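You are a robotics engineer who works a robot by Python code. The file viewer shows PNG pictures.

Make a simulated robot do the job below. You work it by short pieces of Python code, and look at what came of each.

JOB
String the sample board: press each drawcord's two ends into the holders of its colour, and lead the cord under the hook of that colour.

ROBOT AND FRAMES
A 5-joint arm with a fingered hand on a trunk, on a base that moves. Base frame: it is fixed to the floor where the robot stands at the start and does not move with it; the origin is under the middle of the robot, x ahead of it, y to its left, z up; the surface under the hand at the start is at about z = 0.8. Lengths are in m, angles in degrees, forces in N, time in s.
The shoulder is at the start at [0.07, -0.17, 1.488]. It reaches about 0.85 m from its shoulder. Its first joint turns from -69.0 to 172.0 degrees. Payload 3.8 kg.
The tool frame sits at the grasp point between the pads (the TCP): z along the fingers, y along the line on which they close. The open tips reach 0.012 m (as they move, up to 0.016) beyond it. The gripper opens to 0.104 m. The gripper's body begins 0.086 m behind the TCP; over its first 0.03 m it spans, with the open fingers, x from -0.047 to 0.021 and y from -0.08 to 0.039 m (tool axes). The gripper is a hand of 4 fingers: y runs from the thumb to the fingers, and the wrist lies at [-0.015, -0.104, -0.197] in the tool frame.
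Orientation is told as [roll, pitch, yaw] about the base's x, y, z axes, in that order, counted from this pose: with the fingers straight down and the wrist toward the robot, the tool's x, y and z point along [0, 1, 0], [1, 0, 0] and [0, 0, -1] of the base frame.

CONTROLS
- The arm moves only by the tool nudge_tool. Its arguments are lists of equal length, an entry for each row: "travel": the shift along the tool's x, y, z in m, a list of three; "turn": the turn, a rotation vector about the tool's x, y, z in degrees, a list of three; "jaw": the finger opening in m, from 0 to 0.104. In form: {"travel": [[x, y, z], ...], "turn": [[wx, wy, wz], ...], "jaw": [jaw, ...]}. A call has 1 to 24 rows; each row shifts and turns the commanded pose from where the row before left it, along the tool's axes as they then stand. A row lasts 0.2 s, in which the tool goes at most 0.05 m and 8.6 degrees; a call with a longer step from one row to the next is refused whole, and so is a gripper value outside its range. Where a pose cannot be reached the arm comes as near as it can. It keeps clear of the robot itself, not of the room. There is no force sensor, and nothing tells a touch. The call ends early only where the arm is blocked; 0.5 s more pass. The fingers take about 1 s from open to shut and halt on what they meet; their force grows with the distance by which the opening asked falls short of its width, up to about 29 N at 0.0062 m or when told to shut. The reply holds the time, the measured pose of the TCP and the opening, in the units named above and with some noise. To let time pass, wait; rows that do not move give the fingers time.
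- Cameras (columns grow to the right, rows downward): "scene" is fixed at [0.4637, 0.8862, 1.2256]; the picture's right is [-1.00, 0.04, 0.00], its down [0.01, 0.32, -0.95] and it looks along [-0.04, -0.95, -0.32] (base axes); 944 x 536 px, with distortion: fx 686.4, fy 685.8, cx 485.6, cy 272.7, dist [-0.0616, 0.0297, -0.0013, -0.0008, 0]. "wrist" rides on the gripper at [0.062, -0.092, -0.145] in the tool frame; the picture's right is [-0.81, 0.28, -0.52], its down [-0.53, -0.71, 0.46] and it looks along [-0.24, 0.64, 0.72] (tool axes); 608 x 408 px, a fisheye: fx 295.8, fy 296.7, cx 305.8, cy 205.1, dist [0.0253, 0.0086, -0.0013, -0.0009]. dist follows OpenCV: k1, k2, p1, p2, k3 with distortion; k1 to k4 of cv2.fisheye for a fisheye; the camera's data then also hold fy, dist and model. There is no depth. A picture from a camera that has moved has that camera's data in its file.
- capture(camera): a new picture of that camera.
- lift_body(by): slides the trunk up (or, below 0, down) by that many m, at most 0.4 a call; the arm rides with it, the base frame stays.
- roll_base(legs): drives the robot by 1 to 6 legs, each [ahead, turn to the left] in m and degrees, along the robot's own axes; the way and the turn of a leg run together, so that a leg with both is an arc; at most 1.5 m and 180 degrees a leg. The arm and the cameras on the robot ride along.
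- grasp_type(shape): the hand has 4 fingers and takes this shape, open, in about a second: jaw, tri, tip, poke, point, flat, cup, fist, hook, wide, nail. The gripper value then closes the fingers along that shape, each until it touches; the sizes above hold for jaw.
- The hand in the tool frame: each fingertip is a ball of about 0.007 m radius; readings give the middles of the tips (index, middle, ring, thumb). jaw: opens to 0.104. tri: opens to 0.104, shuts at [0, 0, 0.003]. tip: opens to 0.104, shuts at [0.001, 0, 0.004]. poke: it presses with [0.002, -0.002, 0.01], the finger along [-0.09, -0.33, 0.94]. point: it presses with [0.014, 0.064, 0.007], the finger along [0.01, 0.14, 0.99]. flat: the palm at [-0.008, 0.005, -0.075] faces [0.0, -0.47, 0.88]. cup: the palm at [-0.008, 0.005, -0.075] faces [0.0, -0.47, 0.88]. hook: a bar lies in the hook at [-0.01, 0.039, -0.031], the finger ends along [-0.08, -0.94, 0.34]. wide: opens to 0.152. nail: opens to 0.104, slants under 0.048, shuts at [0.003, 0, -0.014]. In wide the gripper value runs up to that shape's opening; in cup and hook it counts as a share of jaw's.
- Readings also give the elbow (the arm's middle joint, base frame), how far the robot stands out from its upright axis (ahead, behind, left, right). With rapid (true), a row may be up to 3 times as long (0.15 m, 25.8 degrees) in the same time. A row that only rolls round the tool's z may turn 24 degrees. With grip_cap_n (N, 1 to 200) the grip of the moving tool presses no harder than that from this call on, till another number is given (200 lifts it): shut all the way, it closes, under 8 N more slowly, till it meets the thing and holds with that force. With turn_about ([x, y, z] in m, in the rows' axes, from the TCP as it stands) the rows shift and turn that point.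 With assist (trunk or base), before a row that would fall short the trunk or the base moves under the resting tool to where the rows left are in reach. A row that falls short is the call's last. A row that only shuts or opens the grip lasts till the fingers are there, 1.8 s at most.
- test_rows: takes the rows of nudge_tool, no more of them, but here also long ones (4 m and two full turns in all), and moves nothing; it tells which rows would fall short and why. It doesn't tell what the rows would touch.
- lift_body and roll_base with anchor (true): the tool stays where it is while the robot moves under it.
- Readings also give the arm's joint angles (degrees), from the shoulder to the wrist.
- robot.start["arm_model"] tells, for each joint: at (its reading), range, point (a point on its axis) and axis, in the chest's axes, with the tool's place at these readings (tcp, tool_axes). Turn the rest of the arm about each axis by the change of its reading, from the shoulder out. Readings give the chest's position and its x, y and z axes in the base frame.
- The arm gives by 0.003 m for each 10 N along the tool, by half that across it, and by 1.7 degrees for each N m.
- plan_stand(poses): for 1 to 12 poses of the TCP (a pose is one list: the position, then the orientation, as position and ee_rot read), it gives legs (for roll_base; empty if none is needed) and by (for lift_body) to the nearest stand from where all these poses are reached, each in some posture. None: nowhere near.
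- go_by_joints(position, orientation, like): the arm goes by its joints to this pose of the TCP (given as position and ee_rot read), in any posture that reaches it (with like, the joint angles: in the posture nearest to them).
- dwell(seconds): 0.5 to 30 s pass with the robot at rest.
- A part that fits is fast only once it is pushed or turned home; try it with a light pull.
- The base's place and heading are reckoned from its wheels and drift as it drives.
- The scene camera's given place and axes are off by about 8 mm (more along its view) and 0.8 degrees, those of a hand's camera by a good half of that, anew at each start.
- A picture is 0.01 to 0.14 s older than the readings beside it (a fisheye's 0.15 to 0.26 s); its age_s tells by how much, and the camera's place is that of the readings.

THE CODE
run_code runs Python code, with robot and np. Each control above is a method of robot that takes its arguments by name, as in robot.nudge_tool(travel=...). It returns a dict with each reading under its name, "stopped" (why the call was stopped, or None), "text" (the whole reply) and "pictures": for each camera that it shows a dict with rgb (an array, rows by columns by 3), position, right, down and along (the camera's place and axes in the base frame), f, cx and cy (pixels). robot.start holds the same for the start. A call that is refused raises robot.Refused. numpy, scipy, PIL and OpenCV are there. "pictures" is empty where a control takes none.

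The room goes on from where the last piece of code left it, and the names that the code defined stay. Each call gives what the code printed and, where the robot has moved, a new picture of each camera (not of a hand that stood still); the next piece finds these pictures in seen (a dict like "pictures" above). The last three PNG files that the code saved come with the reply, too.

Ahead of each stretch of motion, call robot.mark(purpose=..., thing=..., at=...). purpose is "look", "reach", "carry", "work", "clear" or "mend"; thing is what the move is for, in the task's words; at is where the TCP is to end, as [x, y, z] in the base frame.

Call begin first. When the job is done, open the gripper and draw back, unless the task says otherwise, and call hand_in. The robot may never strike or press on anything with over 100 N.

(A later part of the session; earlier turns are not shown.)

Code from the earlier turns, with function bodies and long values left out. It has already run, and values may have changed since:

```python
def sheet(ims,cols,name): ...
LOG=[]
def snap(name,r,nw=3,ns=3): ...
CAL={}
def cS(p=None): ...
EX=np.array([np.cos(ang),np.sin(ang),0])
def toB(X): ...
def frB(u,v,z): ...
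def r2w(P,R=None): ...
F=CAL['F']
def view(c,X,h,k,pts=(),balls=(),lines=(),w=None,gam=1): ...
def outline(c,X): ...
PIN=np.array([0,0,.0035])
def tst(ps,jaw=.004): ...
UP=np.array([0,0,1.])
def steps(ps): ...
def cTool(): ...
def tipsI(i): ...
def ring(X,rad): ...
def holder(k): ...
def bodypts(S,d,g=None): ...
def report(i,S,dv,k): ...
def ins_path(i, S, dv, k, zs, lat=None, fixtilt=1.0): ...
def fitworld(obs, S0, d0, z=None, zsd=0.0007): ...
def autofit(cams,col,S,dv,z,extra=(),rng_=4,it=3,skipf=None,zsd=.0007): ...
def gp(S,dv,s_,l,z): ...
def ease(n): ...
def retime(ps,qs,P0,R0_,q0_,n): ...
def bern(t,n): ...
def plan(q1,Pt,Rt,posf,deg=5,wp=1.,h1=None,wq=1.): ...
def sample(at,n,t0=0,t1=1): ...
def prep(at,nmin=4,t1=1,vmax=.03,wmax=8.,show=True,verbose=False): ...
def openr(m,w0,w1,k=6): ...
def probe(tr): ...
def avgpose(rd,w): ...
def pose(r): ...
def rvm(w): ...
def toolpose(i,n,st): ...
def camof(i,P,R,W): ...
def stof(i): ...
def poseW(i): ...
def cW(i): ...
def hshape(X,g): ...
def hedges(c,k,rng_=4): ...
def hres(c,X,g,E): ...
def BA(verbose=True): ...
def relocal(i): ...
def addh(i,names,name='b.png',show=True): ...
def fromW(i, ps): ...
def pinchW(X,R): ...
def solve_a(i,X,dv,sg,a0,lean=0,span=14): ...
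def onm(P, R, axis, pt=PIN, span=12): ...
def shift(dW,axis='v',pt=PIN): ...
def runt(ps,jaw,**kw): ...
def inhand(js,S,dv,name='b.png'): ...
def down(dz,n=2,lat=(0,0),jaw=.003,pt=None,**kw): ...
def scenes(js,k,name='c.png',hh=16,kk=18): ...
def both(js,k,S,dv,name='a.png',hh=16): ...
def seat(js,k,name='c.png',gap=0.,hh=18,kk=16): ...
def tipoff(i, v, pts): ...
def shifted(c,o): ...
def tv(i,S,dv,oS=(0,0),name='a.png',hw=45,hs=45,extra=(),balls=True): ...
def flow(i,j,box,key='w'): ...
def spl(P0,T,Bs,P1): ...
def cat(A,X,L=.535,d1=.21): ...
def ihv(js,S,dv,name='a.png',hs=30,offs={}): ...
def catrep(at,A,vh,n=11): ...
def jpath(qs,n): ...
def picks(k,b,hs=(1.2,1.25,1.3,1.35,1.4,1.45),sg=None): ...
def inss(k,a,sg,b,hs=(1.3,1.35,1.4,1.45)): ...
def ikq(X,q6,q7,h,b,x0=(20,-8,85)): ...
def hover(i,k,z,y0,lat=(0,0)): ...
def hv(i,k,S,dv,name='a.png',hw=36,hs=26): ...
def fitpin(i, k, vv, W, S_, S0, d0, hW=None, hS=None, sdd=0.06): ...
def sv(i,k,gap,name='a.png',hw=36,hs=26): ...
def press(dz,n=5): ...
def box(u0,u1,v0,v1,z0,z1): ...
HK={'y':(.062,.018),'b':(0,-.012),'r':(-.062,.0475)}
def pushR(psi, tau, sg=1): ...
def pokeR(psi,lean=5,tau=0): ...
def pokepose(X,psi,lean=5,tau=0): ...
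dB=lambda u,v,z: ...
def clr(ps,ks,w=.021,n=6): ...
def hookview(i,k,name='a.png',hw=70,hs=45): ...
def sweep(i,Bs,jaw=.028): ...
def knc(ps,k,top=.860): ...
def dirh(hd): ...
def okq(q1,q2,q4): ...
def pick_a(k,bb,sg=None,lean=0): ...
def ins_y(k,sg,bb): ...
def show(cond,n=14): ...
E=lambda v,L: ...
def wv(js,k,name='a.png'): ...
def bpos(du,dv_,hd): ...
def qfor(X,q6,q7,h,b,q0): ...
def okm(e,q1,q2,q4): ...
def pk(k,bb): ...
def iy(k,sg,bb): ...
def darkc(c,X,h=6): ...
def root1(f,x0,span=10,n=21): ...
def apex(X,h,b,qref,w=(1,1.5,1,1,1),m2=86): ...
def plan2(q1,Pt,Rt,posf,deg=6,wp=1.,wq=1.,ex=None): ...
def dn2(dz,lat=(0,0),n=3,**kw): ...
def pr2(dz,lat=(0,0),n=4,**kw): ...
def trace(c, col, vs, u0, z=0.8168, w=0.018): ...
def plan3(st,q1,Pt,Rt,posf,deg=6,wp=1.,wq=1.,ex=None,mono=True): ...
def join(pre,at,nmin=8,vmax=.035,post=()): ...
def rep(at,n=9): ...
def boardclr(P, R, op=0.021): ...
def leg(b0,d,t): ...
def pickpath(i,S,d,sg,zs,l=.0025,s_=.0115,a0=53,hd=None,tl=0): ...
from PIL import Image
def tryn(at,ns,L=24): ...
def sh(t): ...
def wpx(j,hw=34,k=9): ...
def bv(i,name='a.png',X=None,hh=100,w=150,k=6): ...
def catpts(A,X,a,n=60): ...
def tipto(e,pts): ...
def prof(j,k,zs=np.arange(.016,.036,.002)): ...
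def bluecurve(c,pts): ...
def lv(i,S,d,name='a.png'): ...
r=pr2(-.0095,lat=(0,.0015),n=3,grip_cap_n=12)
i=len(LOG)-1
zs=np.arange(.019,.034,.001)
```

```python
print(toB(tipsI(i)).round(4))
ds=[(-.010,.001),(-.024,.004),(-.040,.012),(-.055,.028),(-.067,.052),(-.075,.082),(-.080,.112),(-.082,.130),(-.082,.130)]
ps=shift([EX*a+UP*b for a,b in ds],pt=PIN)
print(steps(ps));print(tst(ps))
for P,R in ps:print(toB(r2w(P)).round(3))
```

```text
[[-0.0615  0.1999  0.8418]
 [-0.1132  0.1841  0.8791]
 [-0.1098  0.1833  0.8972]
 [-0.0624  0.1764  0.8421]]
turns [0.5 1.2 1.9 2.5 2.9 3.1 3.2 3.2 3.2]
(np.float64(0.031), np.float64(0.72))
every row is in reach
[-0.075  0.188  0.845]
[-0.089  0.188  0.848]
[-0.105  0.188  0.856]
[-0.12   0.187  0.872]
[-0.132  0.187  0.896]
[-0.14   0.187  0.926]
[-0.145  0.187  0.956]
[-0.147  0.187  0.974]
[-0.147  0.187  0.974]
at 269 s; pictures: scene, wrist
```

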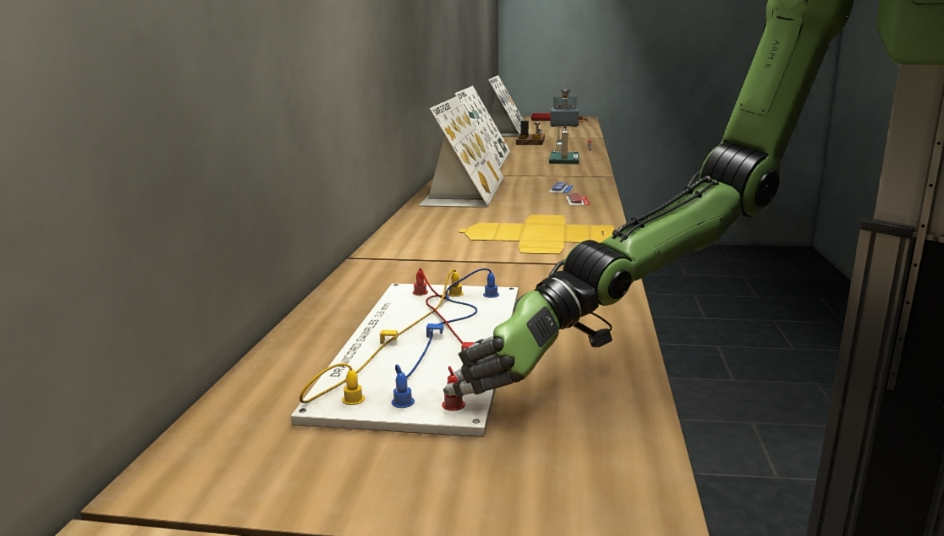

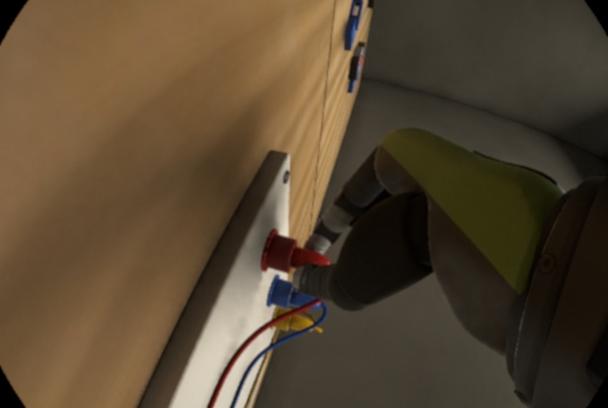

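```python
Pc,Rc=pose(r)
ds=[(-.010,.001),(-.024,.004),(-.040,.012),(-.055,.028),(-.066,.050),(-.066,.050)]
ps=[(Pc,Rc)]+shift([EX*a+UP*b for a,b in ds],pt=PIN)
robot.mark(purpose='clear',thing='red drawcord, left end',at=list(map(float,np.round(r2w(ps[-1][0]),4))))
r=runt(ps,[.028,.028,.028,.032,.04,.05,.05],grip_cap_n=6)
snap('clear rL',r,5,5);i=len(LOG)-1
bv(i,'a.png')
o=[]
c=cS(LOG[i]['s']);dn=np.array([0,0,-1.])
for k in ('yL','bL','rL'):
    X=F['h'+k];o.append(view(c,X+[0,0,.012],26,12,gam=.8,lines=[outline(c,bodypts(X,dn)),ring(X,.0107)]))
for k in ('yL','bL','rL'):
    X=F['h'+k];o.append(view(c,X+[0,0,.012],26,12,gam=.8))
sheet(o,3,'b.png')
for k in ('yL','bL','rL'):print(k,prof(i,k,np.arange(.019,.034,.001)))
```

```text
turns [0.5 1.2 1.9 2.5 2.9 2.9]
t 271.4 stopped None P [0.414  0.1661 0.8915] B [-0.1318  0.1856  0.8915] e [-61.0, -0.2, 83.4] w 0.0474 q [ -1.9   6.1  92.7 -23.8 -64.8] h 1.3636
["joints allow a turn about the tool's z of: [0.0, 0.0]"]
  err mm [-1.1 -1.7 -2.3] deg [-0.03  0.27 -0.1 ]
yL [0.11 0.11 0.1  0.09 0.07 0.07 0.06 0.05 0.04 0.04 0.04 0.03 0.02 0.01 0.01 0.  ]
bL [-0.12 -0.11 -0.1  -0.09 -0.07 -0.06 -0.06 -0.03 -0.02 -0.02 -0.02 -0.02 -0.02 -0.01 -0.01 -0.01]
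rL [0.49 0.47 0.45 0.41 0.34 0.32 0.2  0.11 0.1  0.1  0.11 0.11 0.11 0.1  0.09 0.06]
at 271 s; pictures: scene, wrist, a.png, b.png
```

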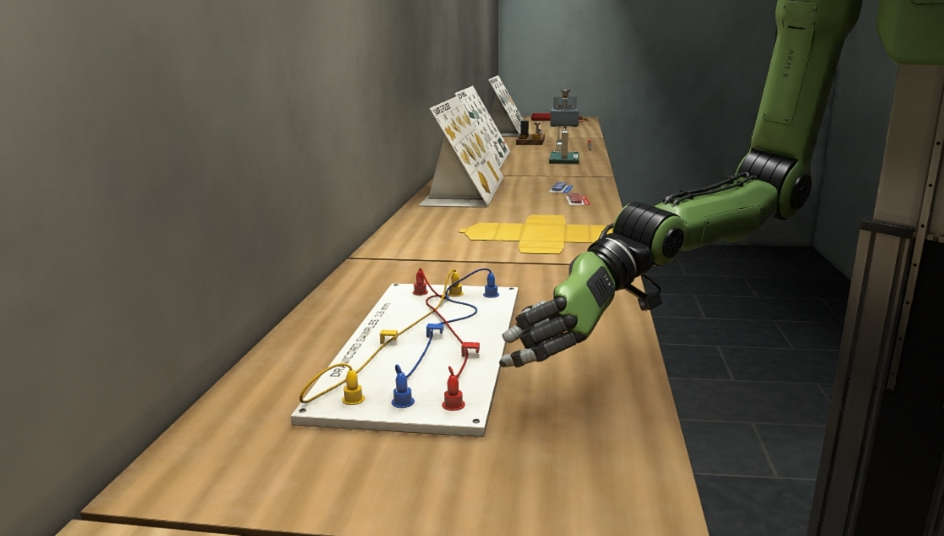

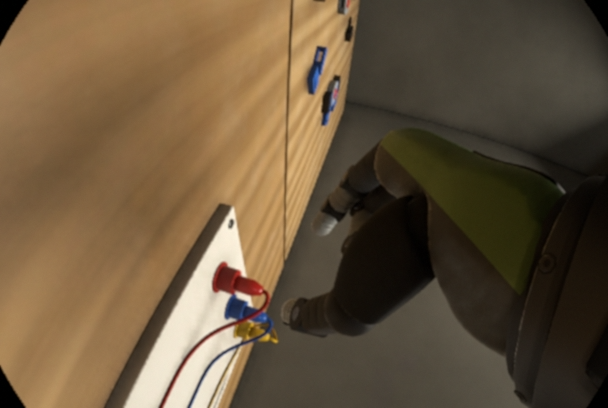

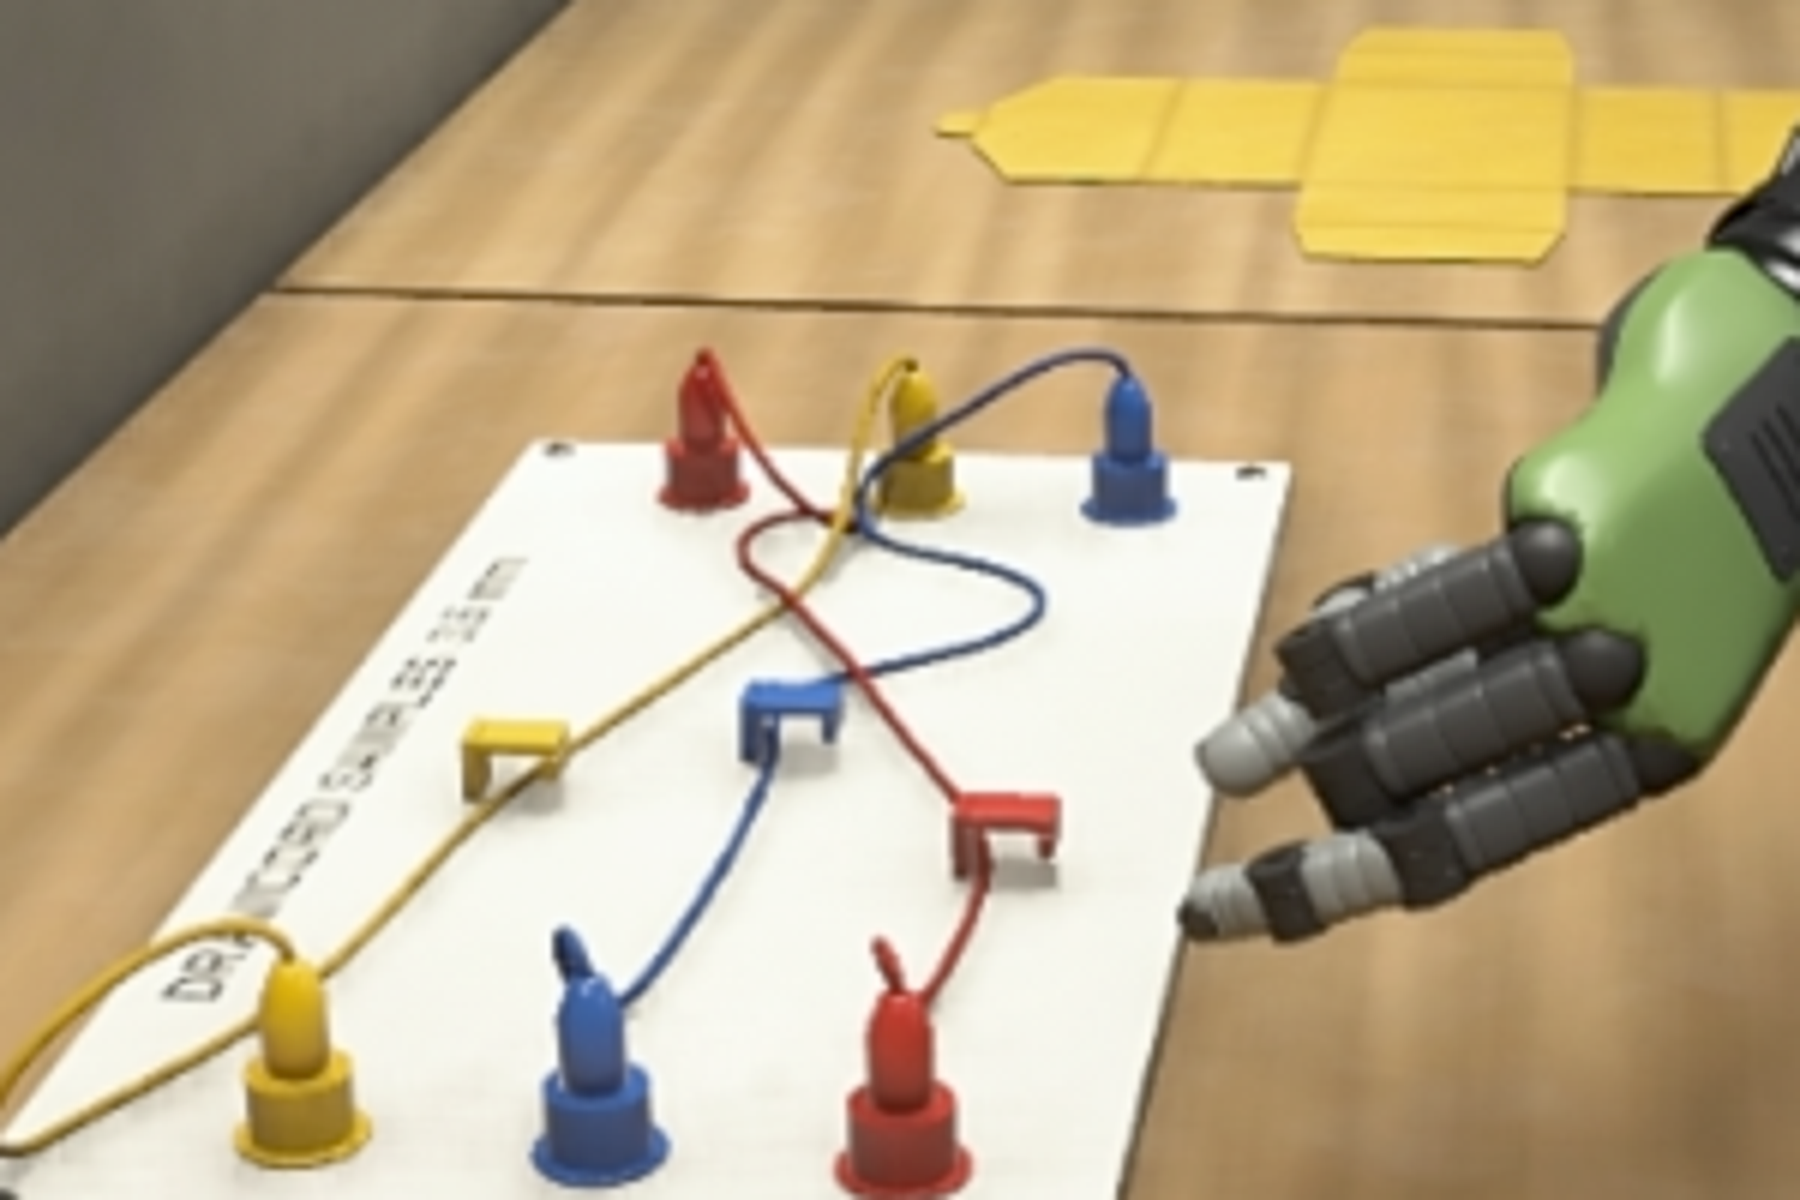

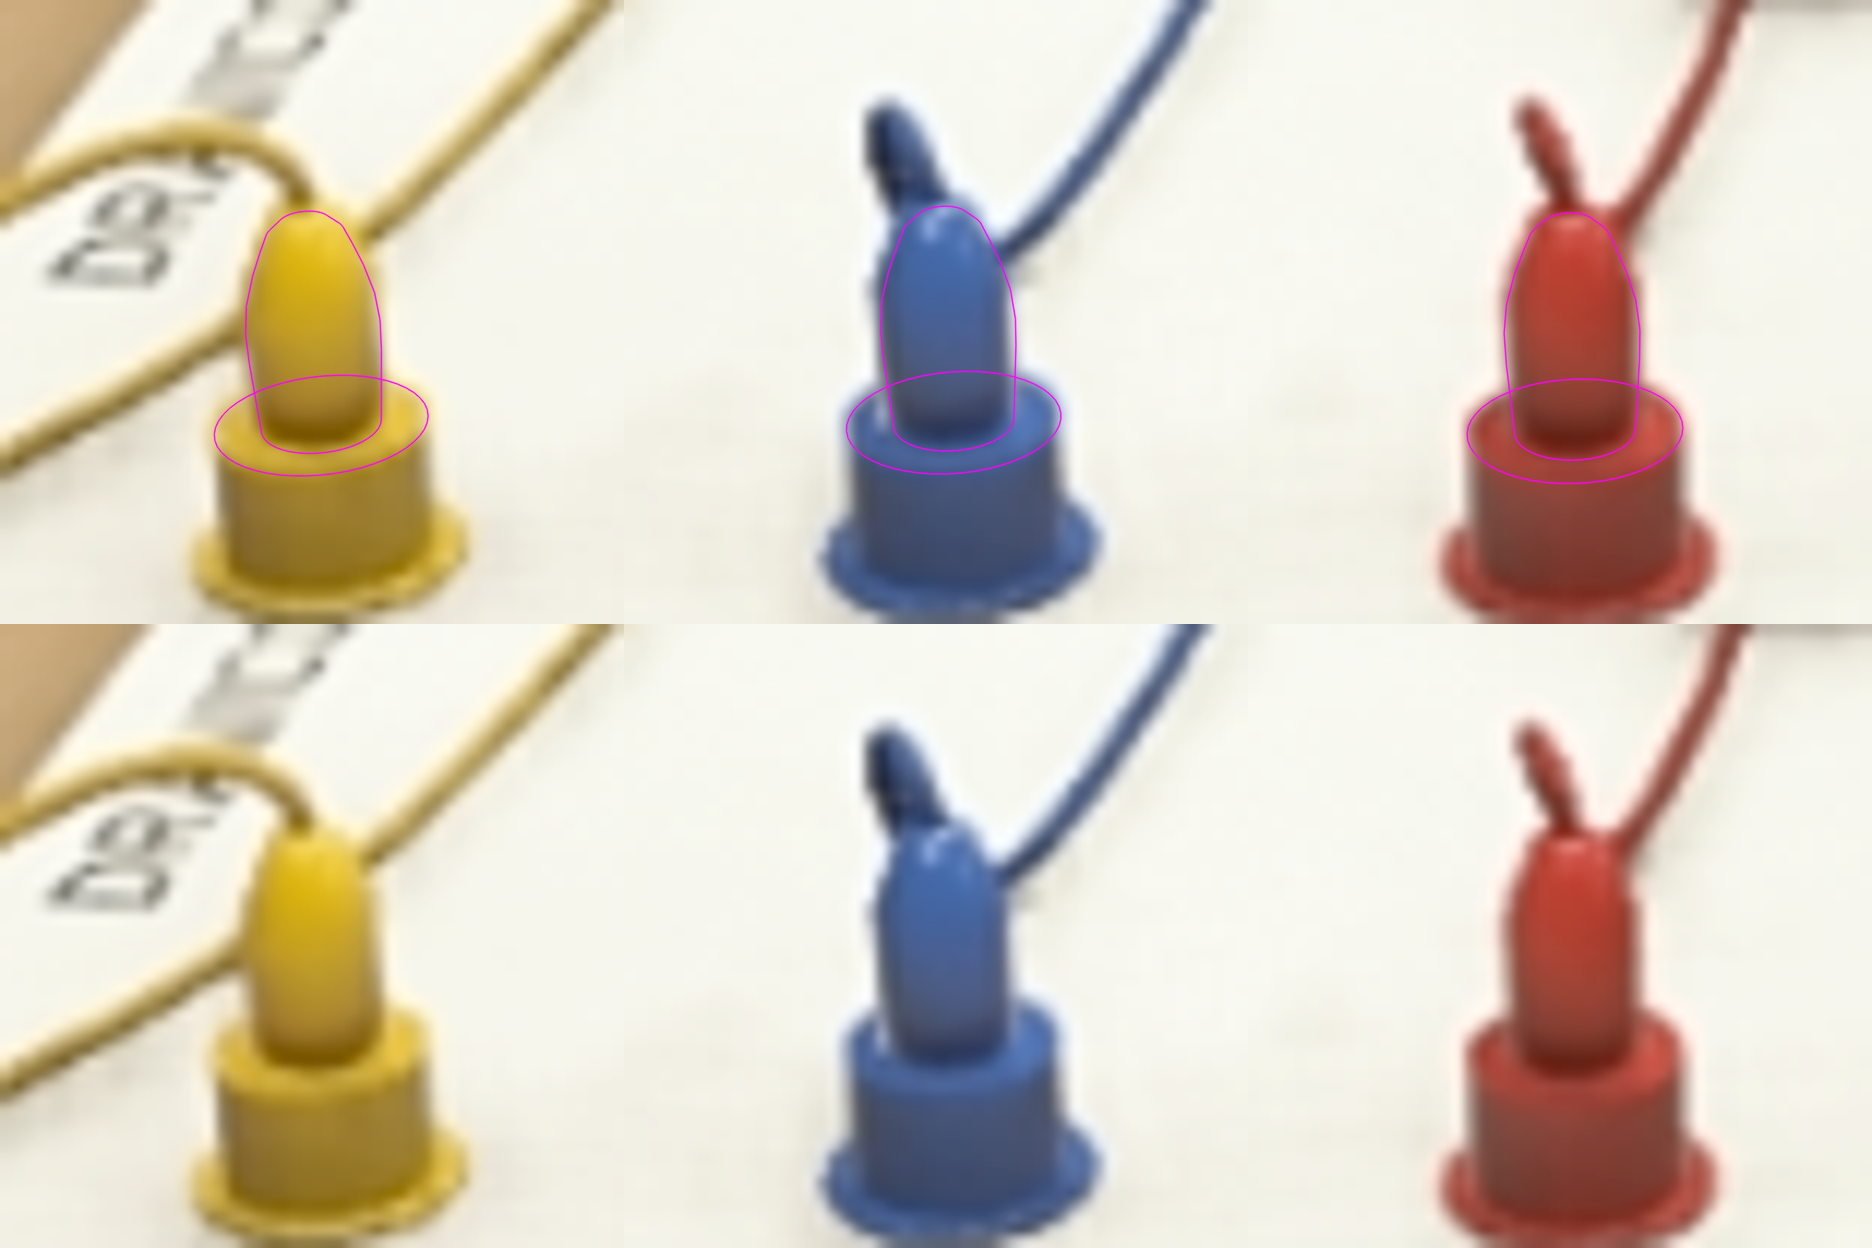

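```python
snap('check',r,3,10);i=len(LOG)-1
c=cS(LOG[i]['s']);o=[]
for k in ('rR','yR','bR'):
    X=F['h'+k];o.append(view(c,X+[0,0,.012],20,15,gam=.8,lines=[outline(c,bodypts(X,dn)),ring(X,.0107)]))
for k in ('rR','yR','bR'):
    X=F['h'+k];o.append(view(c,X+[0,0,.012],20,15,gam=.8))
sheet(o,3,'a.png')
o=[]
for k in 'ybr':
    u,v_=HK[k];o.append(view(c,frB(u,v_,.820),25,12,gam=.8))
for k in 'ybr':
    u,v_=HK[k];ln=box(u-.012,u+.012,v_-.005,v_+.005,.815,.831);o.append(view(c,frB(u,v_,.820),25,12,gam=.8,lines=ln))
sheet(o,3,'b.png')
print('y',trace(c,'y',[.09,.07,.05,.04,.03,.02],.072))
print('y',trace(c,'y',[-.11,-.09,-.07,-.05,-.04,-.03],.03))
print('b',trace(c,'b',[.08,.06,.04,.02,.01],.005,w=.012))
print('r',trace(c,'r',[.12,.10,.08,.07],-.058,w=.012))
print('r',trace(c,'r',[-.04,-.03,-.02,-.01,0],-.02,w=.012))
```

```text
y [(0.0736, 0.09), (0.0712, 0.07), (0.0685, 0.05), (0.0668, 0.04), (0.0661, 0.03), (0.0727, 0.02)]
y [(0.0193, -0.11), (0.0249, -0.09), (0.0325, -0.07), (0.0389, -0.05), (0.0421, -0.04), (0.0456, -0.03)]
b [(0.004, 0.08), (0.0032, 0.06), (0.0028, 0.04), (0.0029, 0.02), (0.0031, 0.01)]
r [(-0.0504, 0.12), (-0.0426, 0.1), (-0.0544, 0.08), (-0.0581, 0.07)]
r [(-0.0158, -0.04), (-0.0208, -0.03), (-0.0258, -0.02), (-0.0311, -0.01), (-0.0365, 0)]
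at 271 s; pictures: a.png, b.png
```

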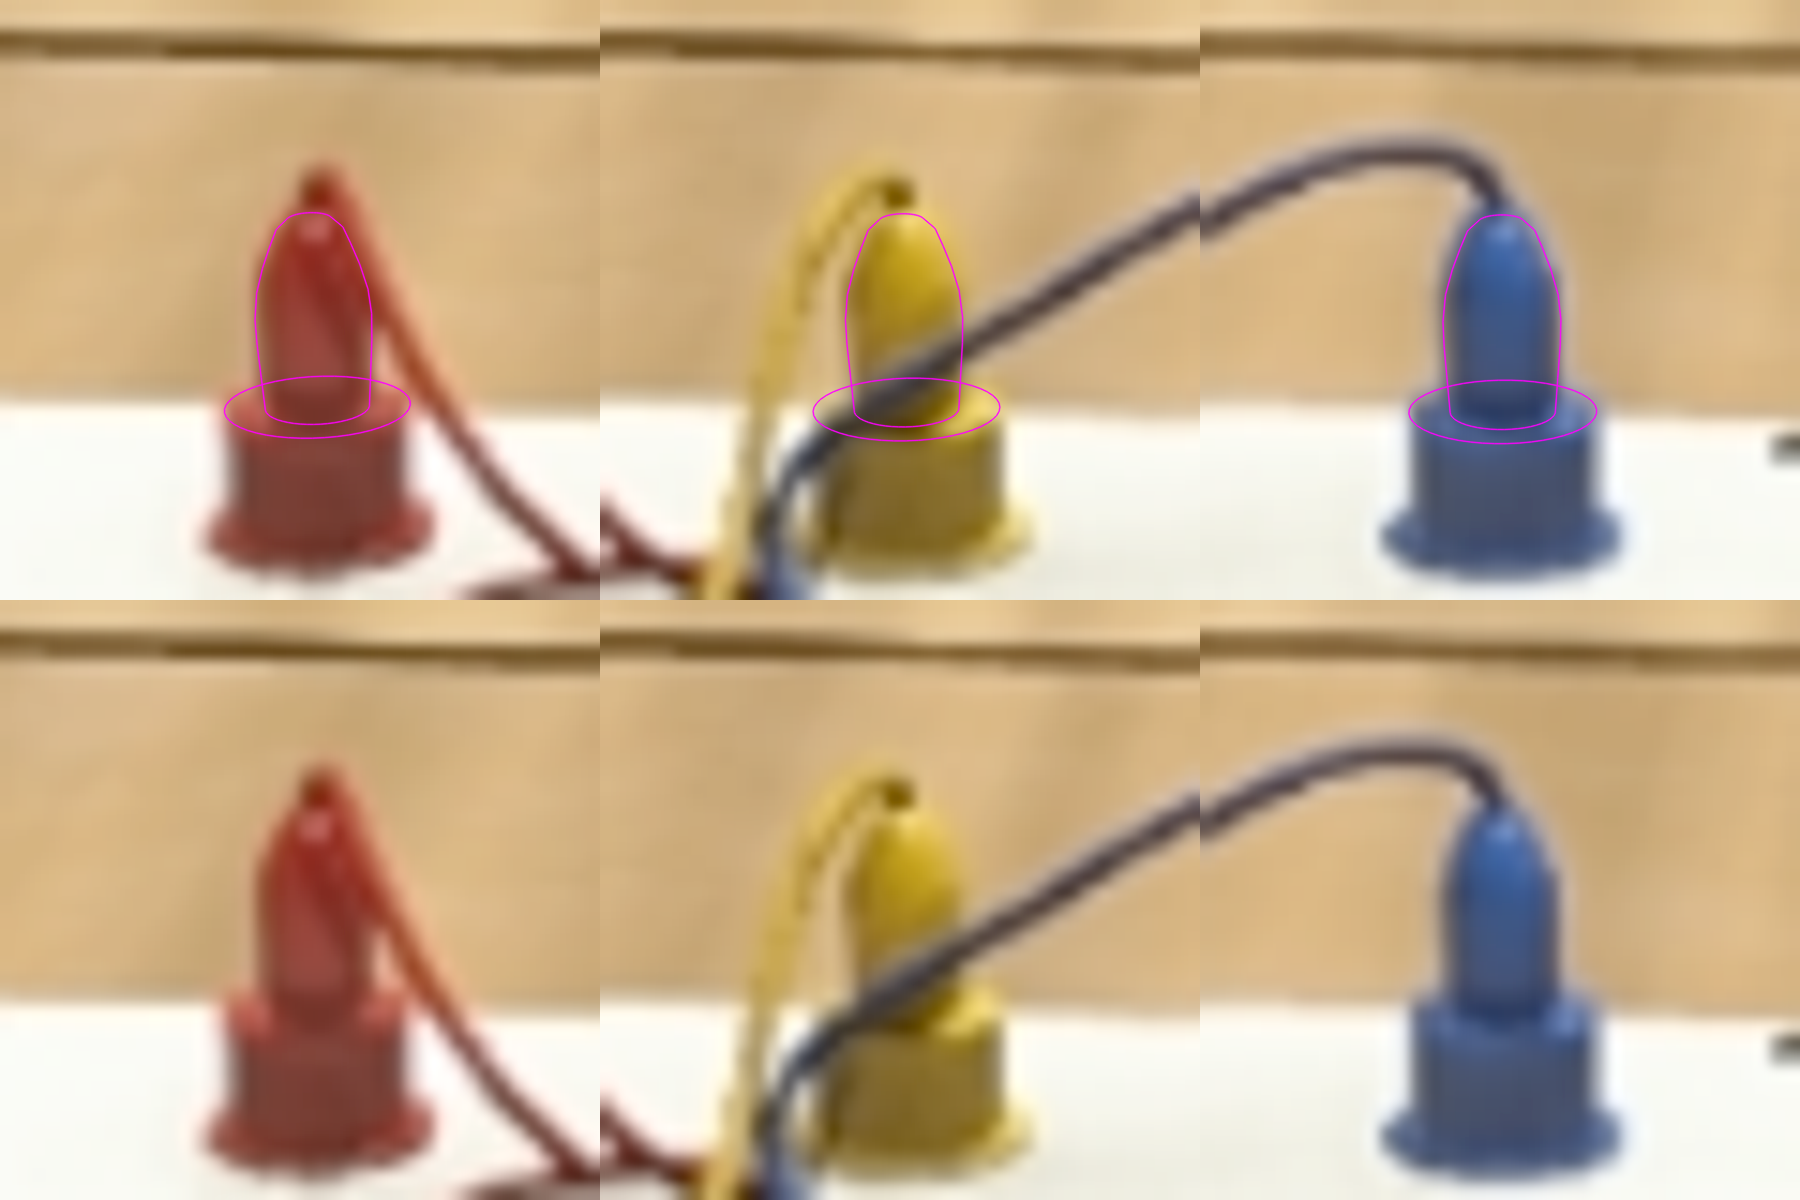

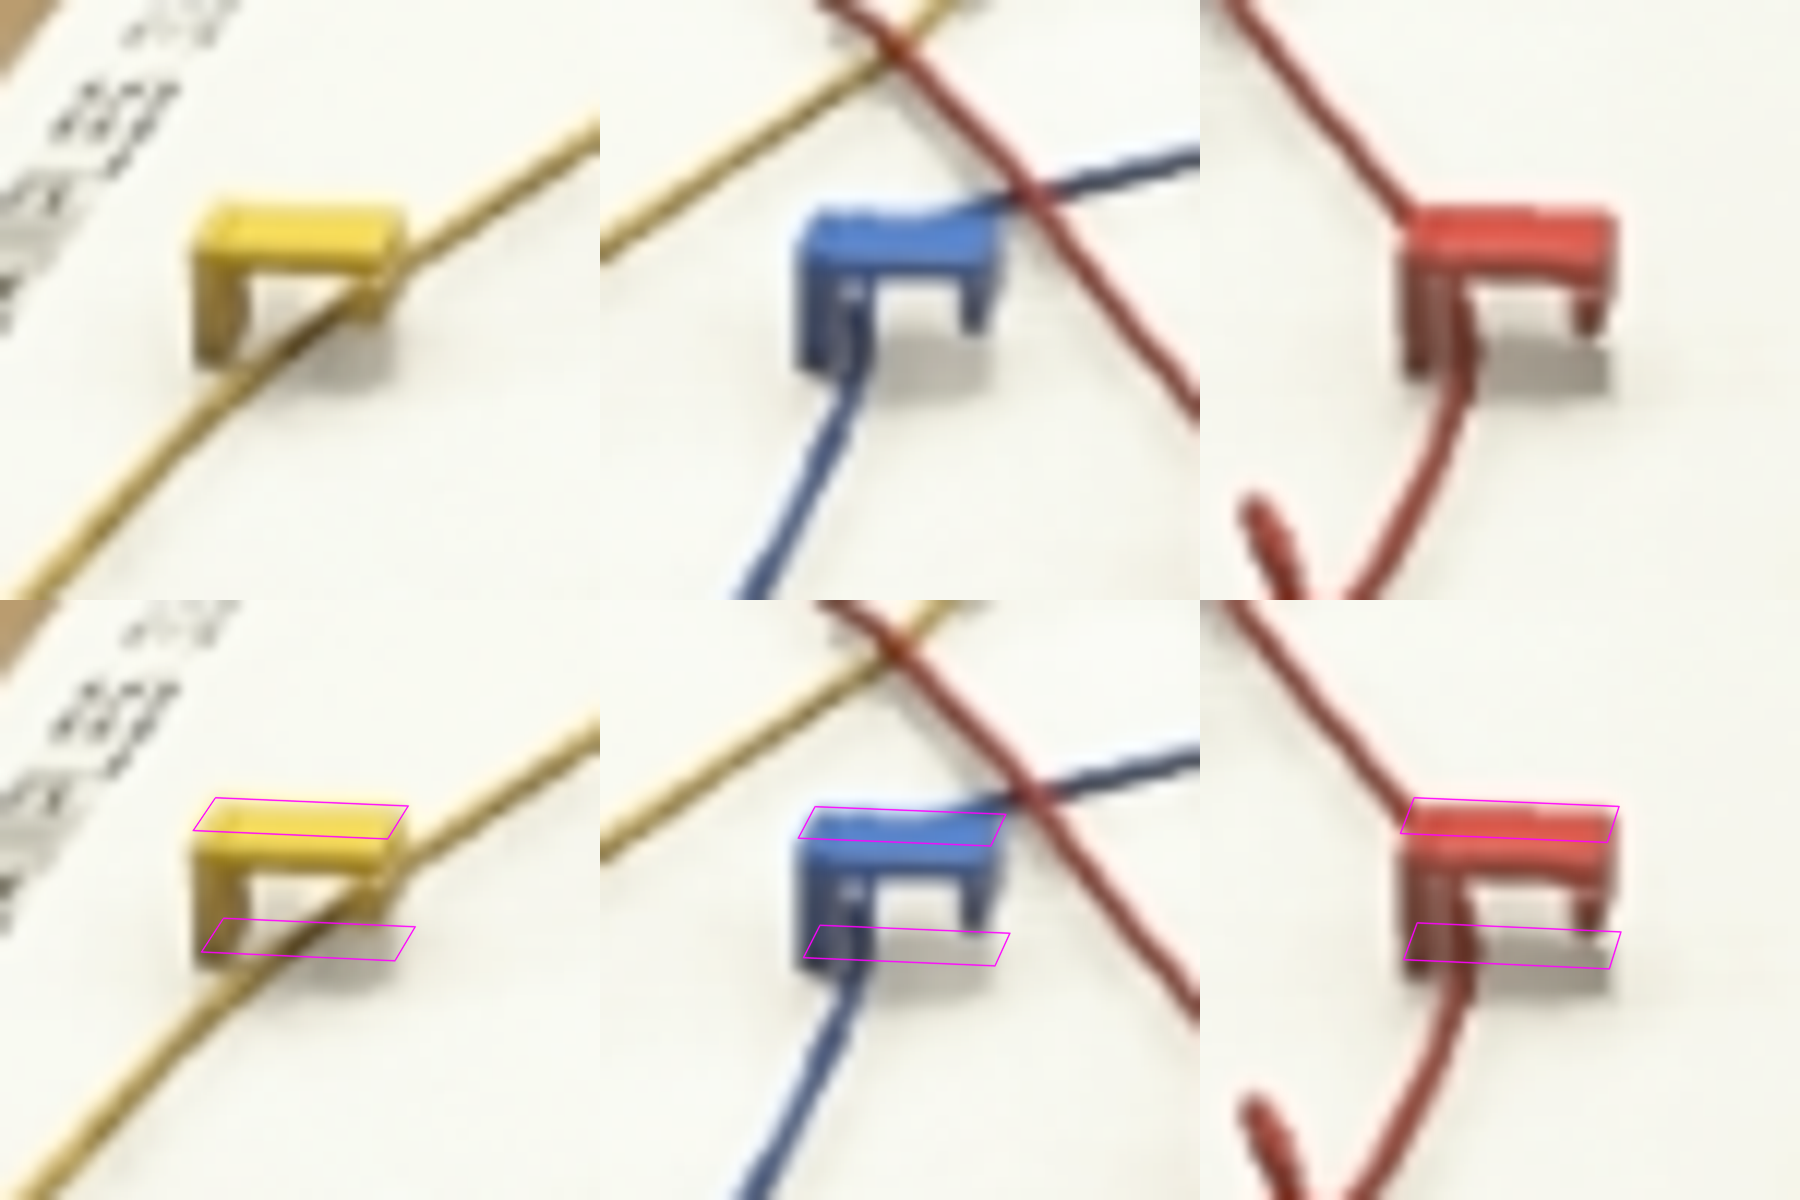

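```python
ds=[(-.005,.015),(-.014,.045),(-.024,.080),(-.032,.110),(-.035,.122),(-.035,.122)]
ps=shift([EX*a+UP*b for a,b in ds],pt=PIN)
print(steps(ps),tst(ps))
robot.mark(purpose='clear',thing='sample board',at=list(map(float,np.round(r2w(ps[-1][0]),4))))
r=runt(ps,[.055,.065,.075,.085,.09,.09])
snap('final',r,3,6);i=len(LOG)-1
bv(i,'a.png',X=frB(.0,0,.85),w=150,hh=100)
Image.fromarray(np.vstack([robot.start['pictures']['scene']['rgb'].astype(np.uint8),LOG[i]['s']['rgb'].astype(np.uint8)])).save('b.png')
```

```text
turns [0.1 0.4 0.6 0.8 0.9 0.9]
(np.float64(0.0364), np.float64(0.25)) every row is in reach
t 272.7 stopped None P [0.3804 0.1719 1.0155] B [-0.1659  0.1859  1.0155] e [-60.8, -0.1, 84.2] w 0.0918 q [ -3.1   4.1 119.6 -49.5 -66.9] h 1.3636
["joints allow a turn about the tool's z of: [0.0, 0.0]"]
  err mm [1.  0.1 2. ] deg [ 0.01  0.14 -0.11]
at 273 s; pictures: scene, wrist, a.png, b.png
```

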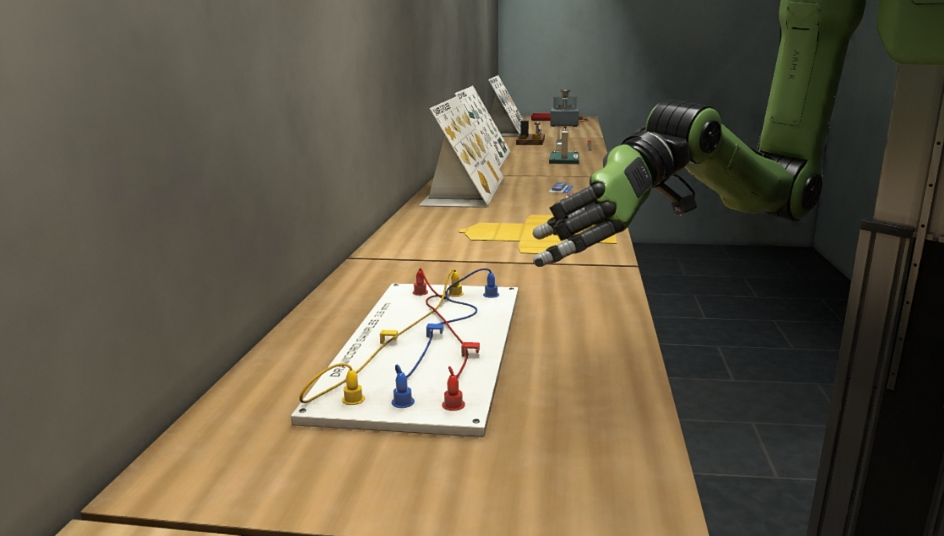

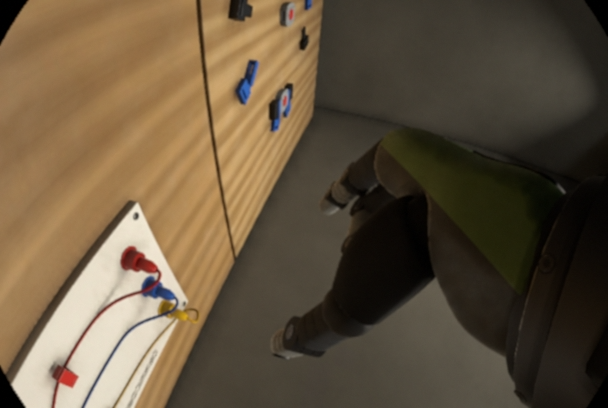

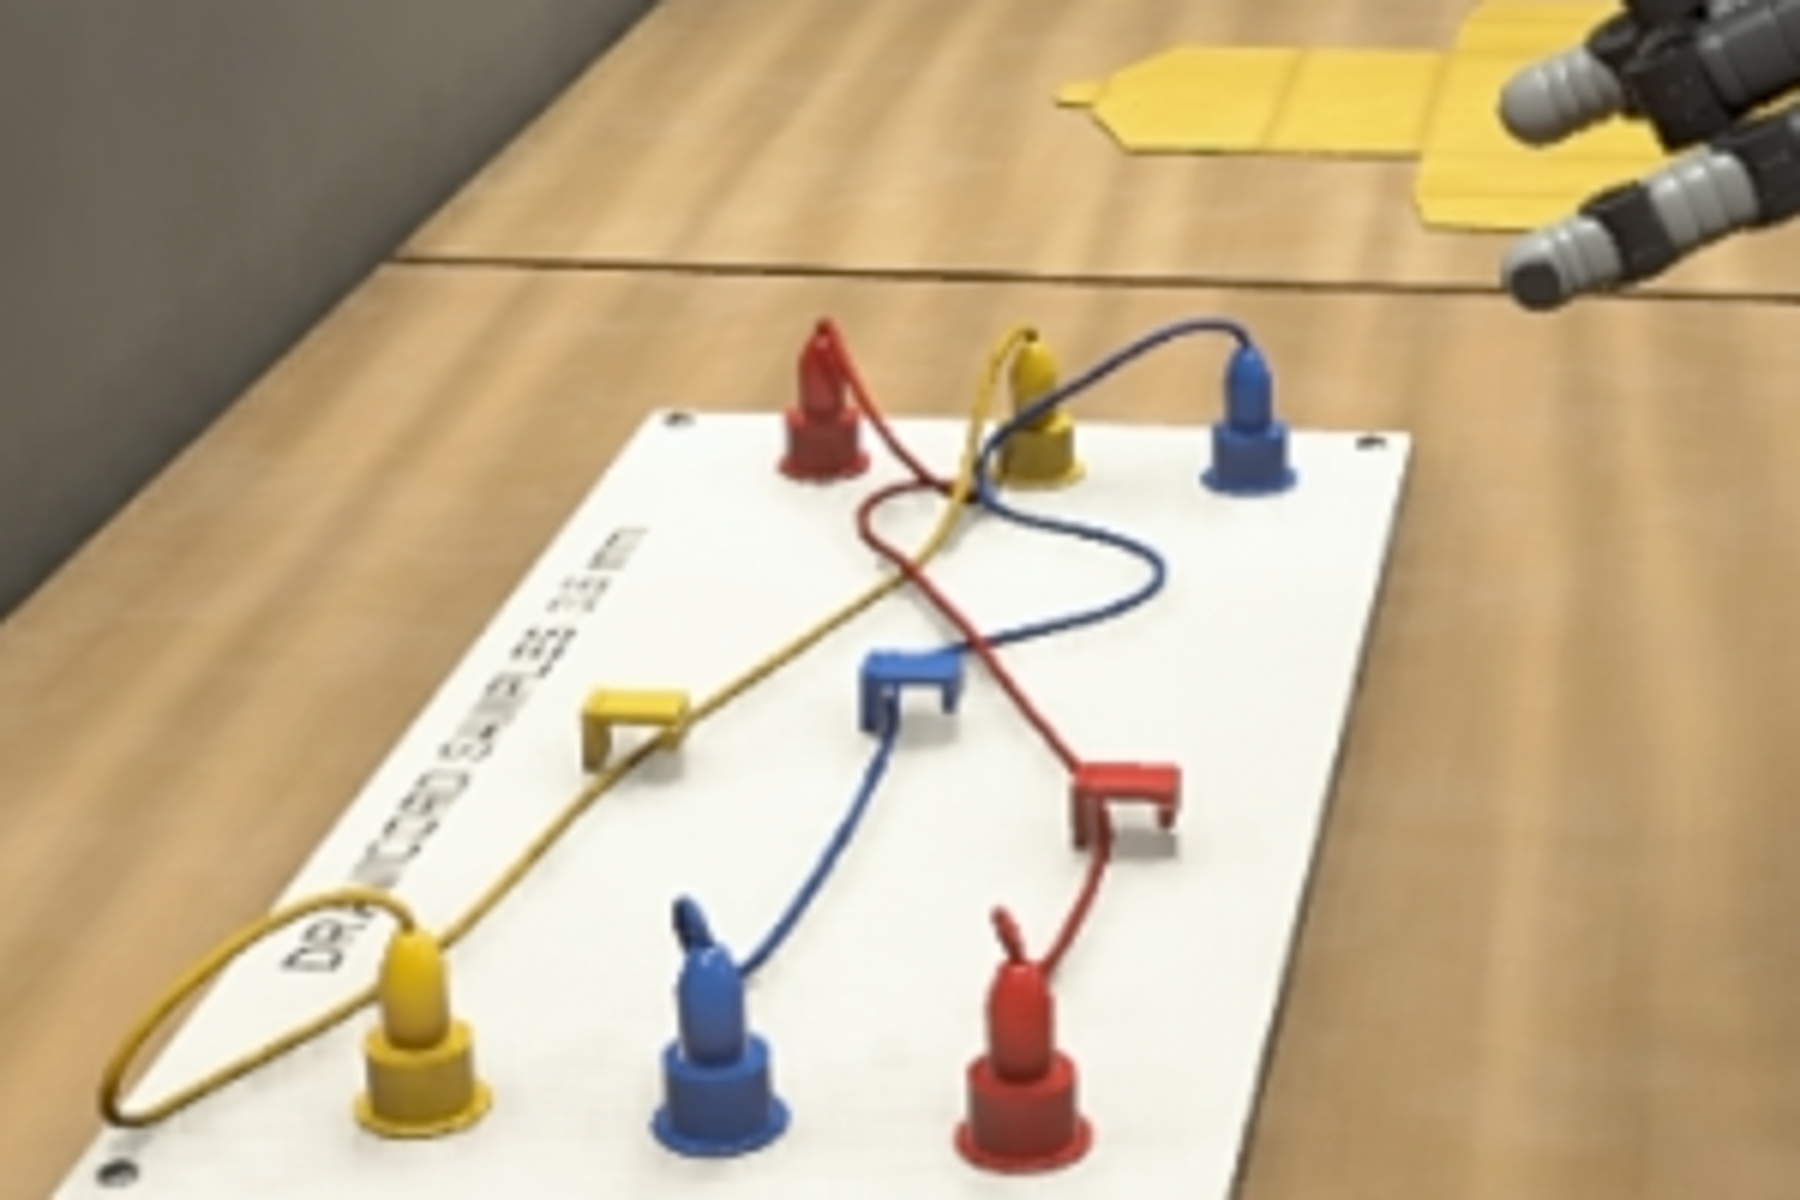

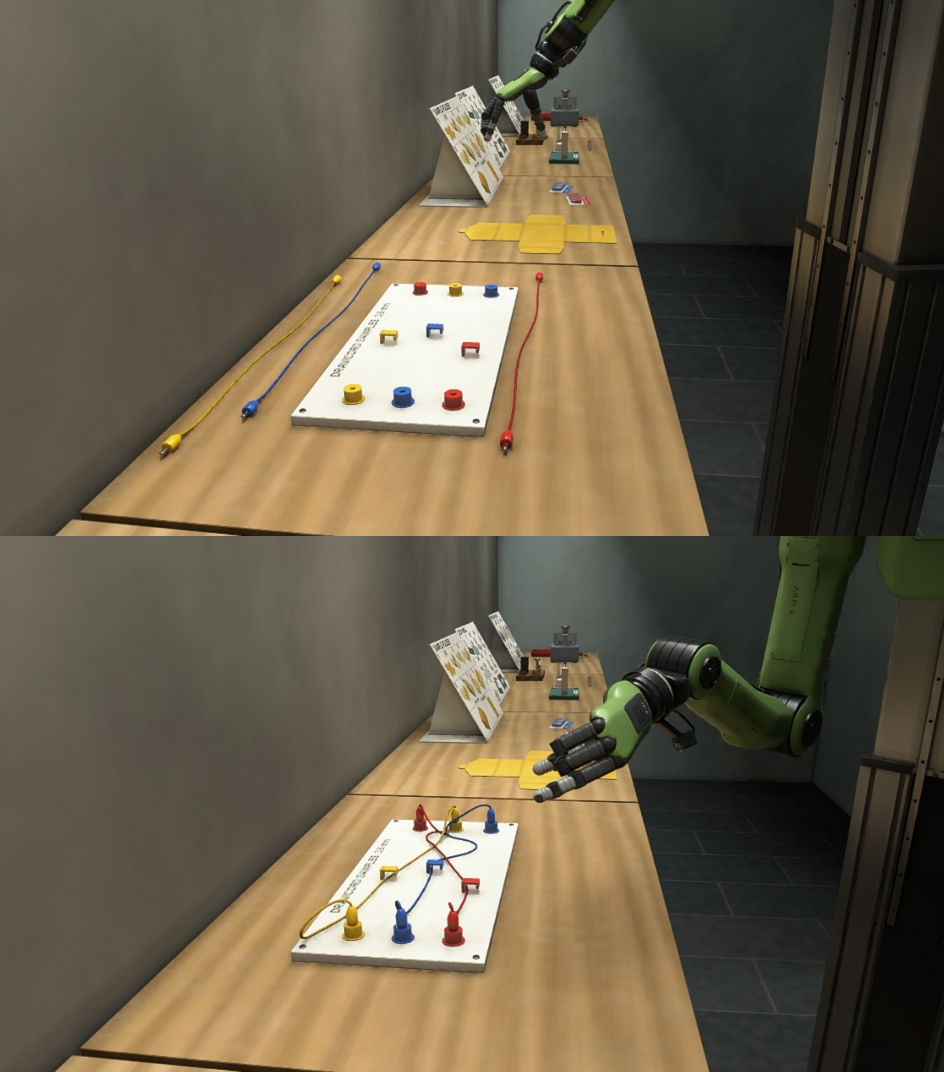

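Request:
hand_in()

```text
Handed in.
```

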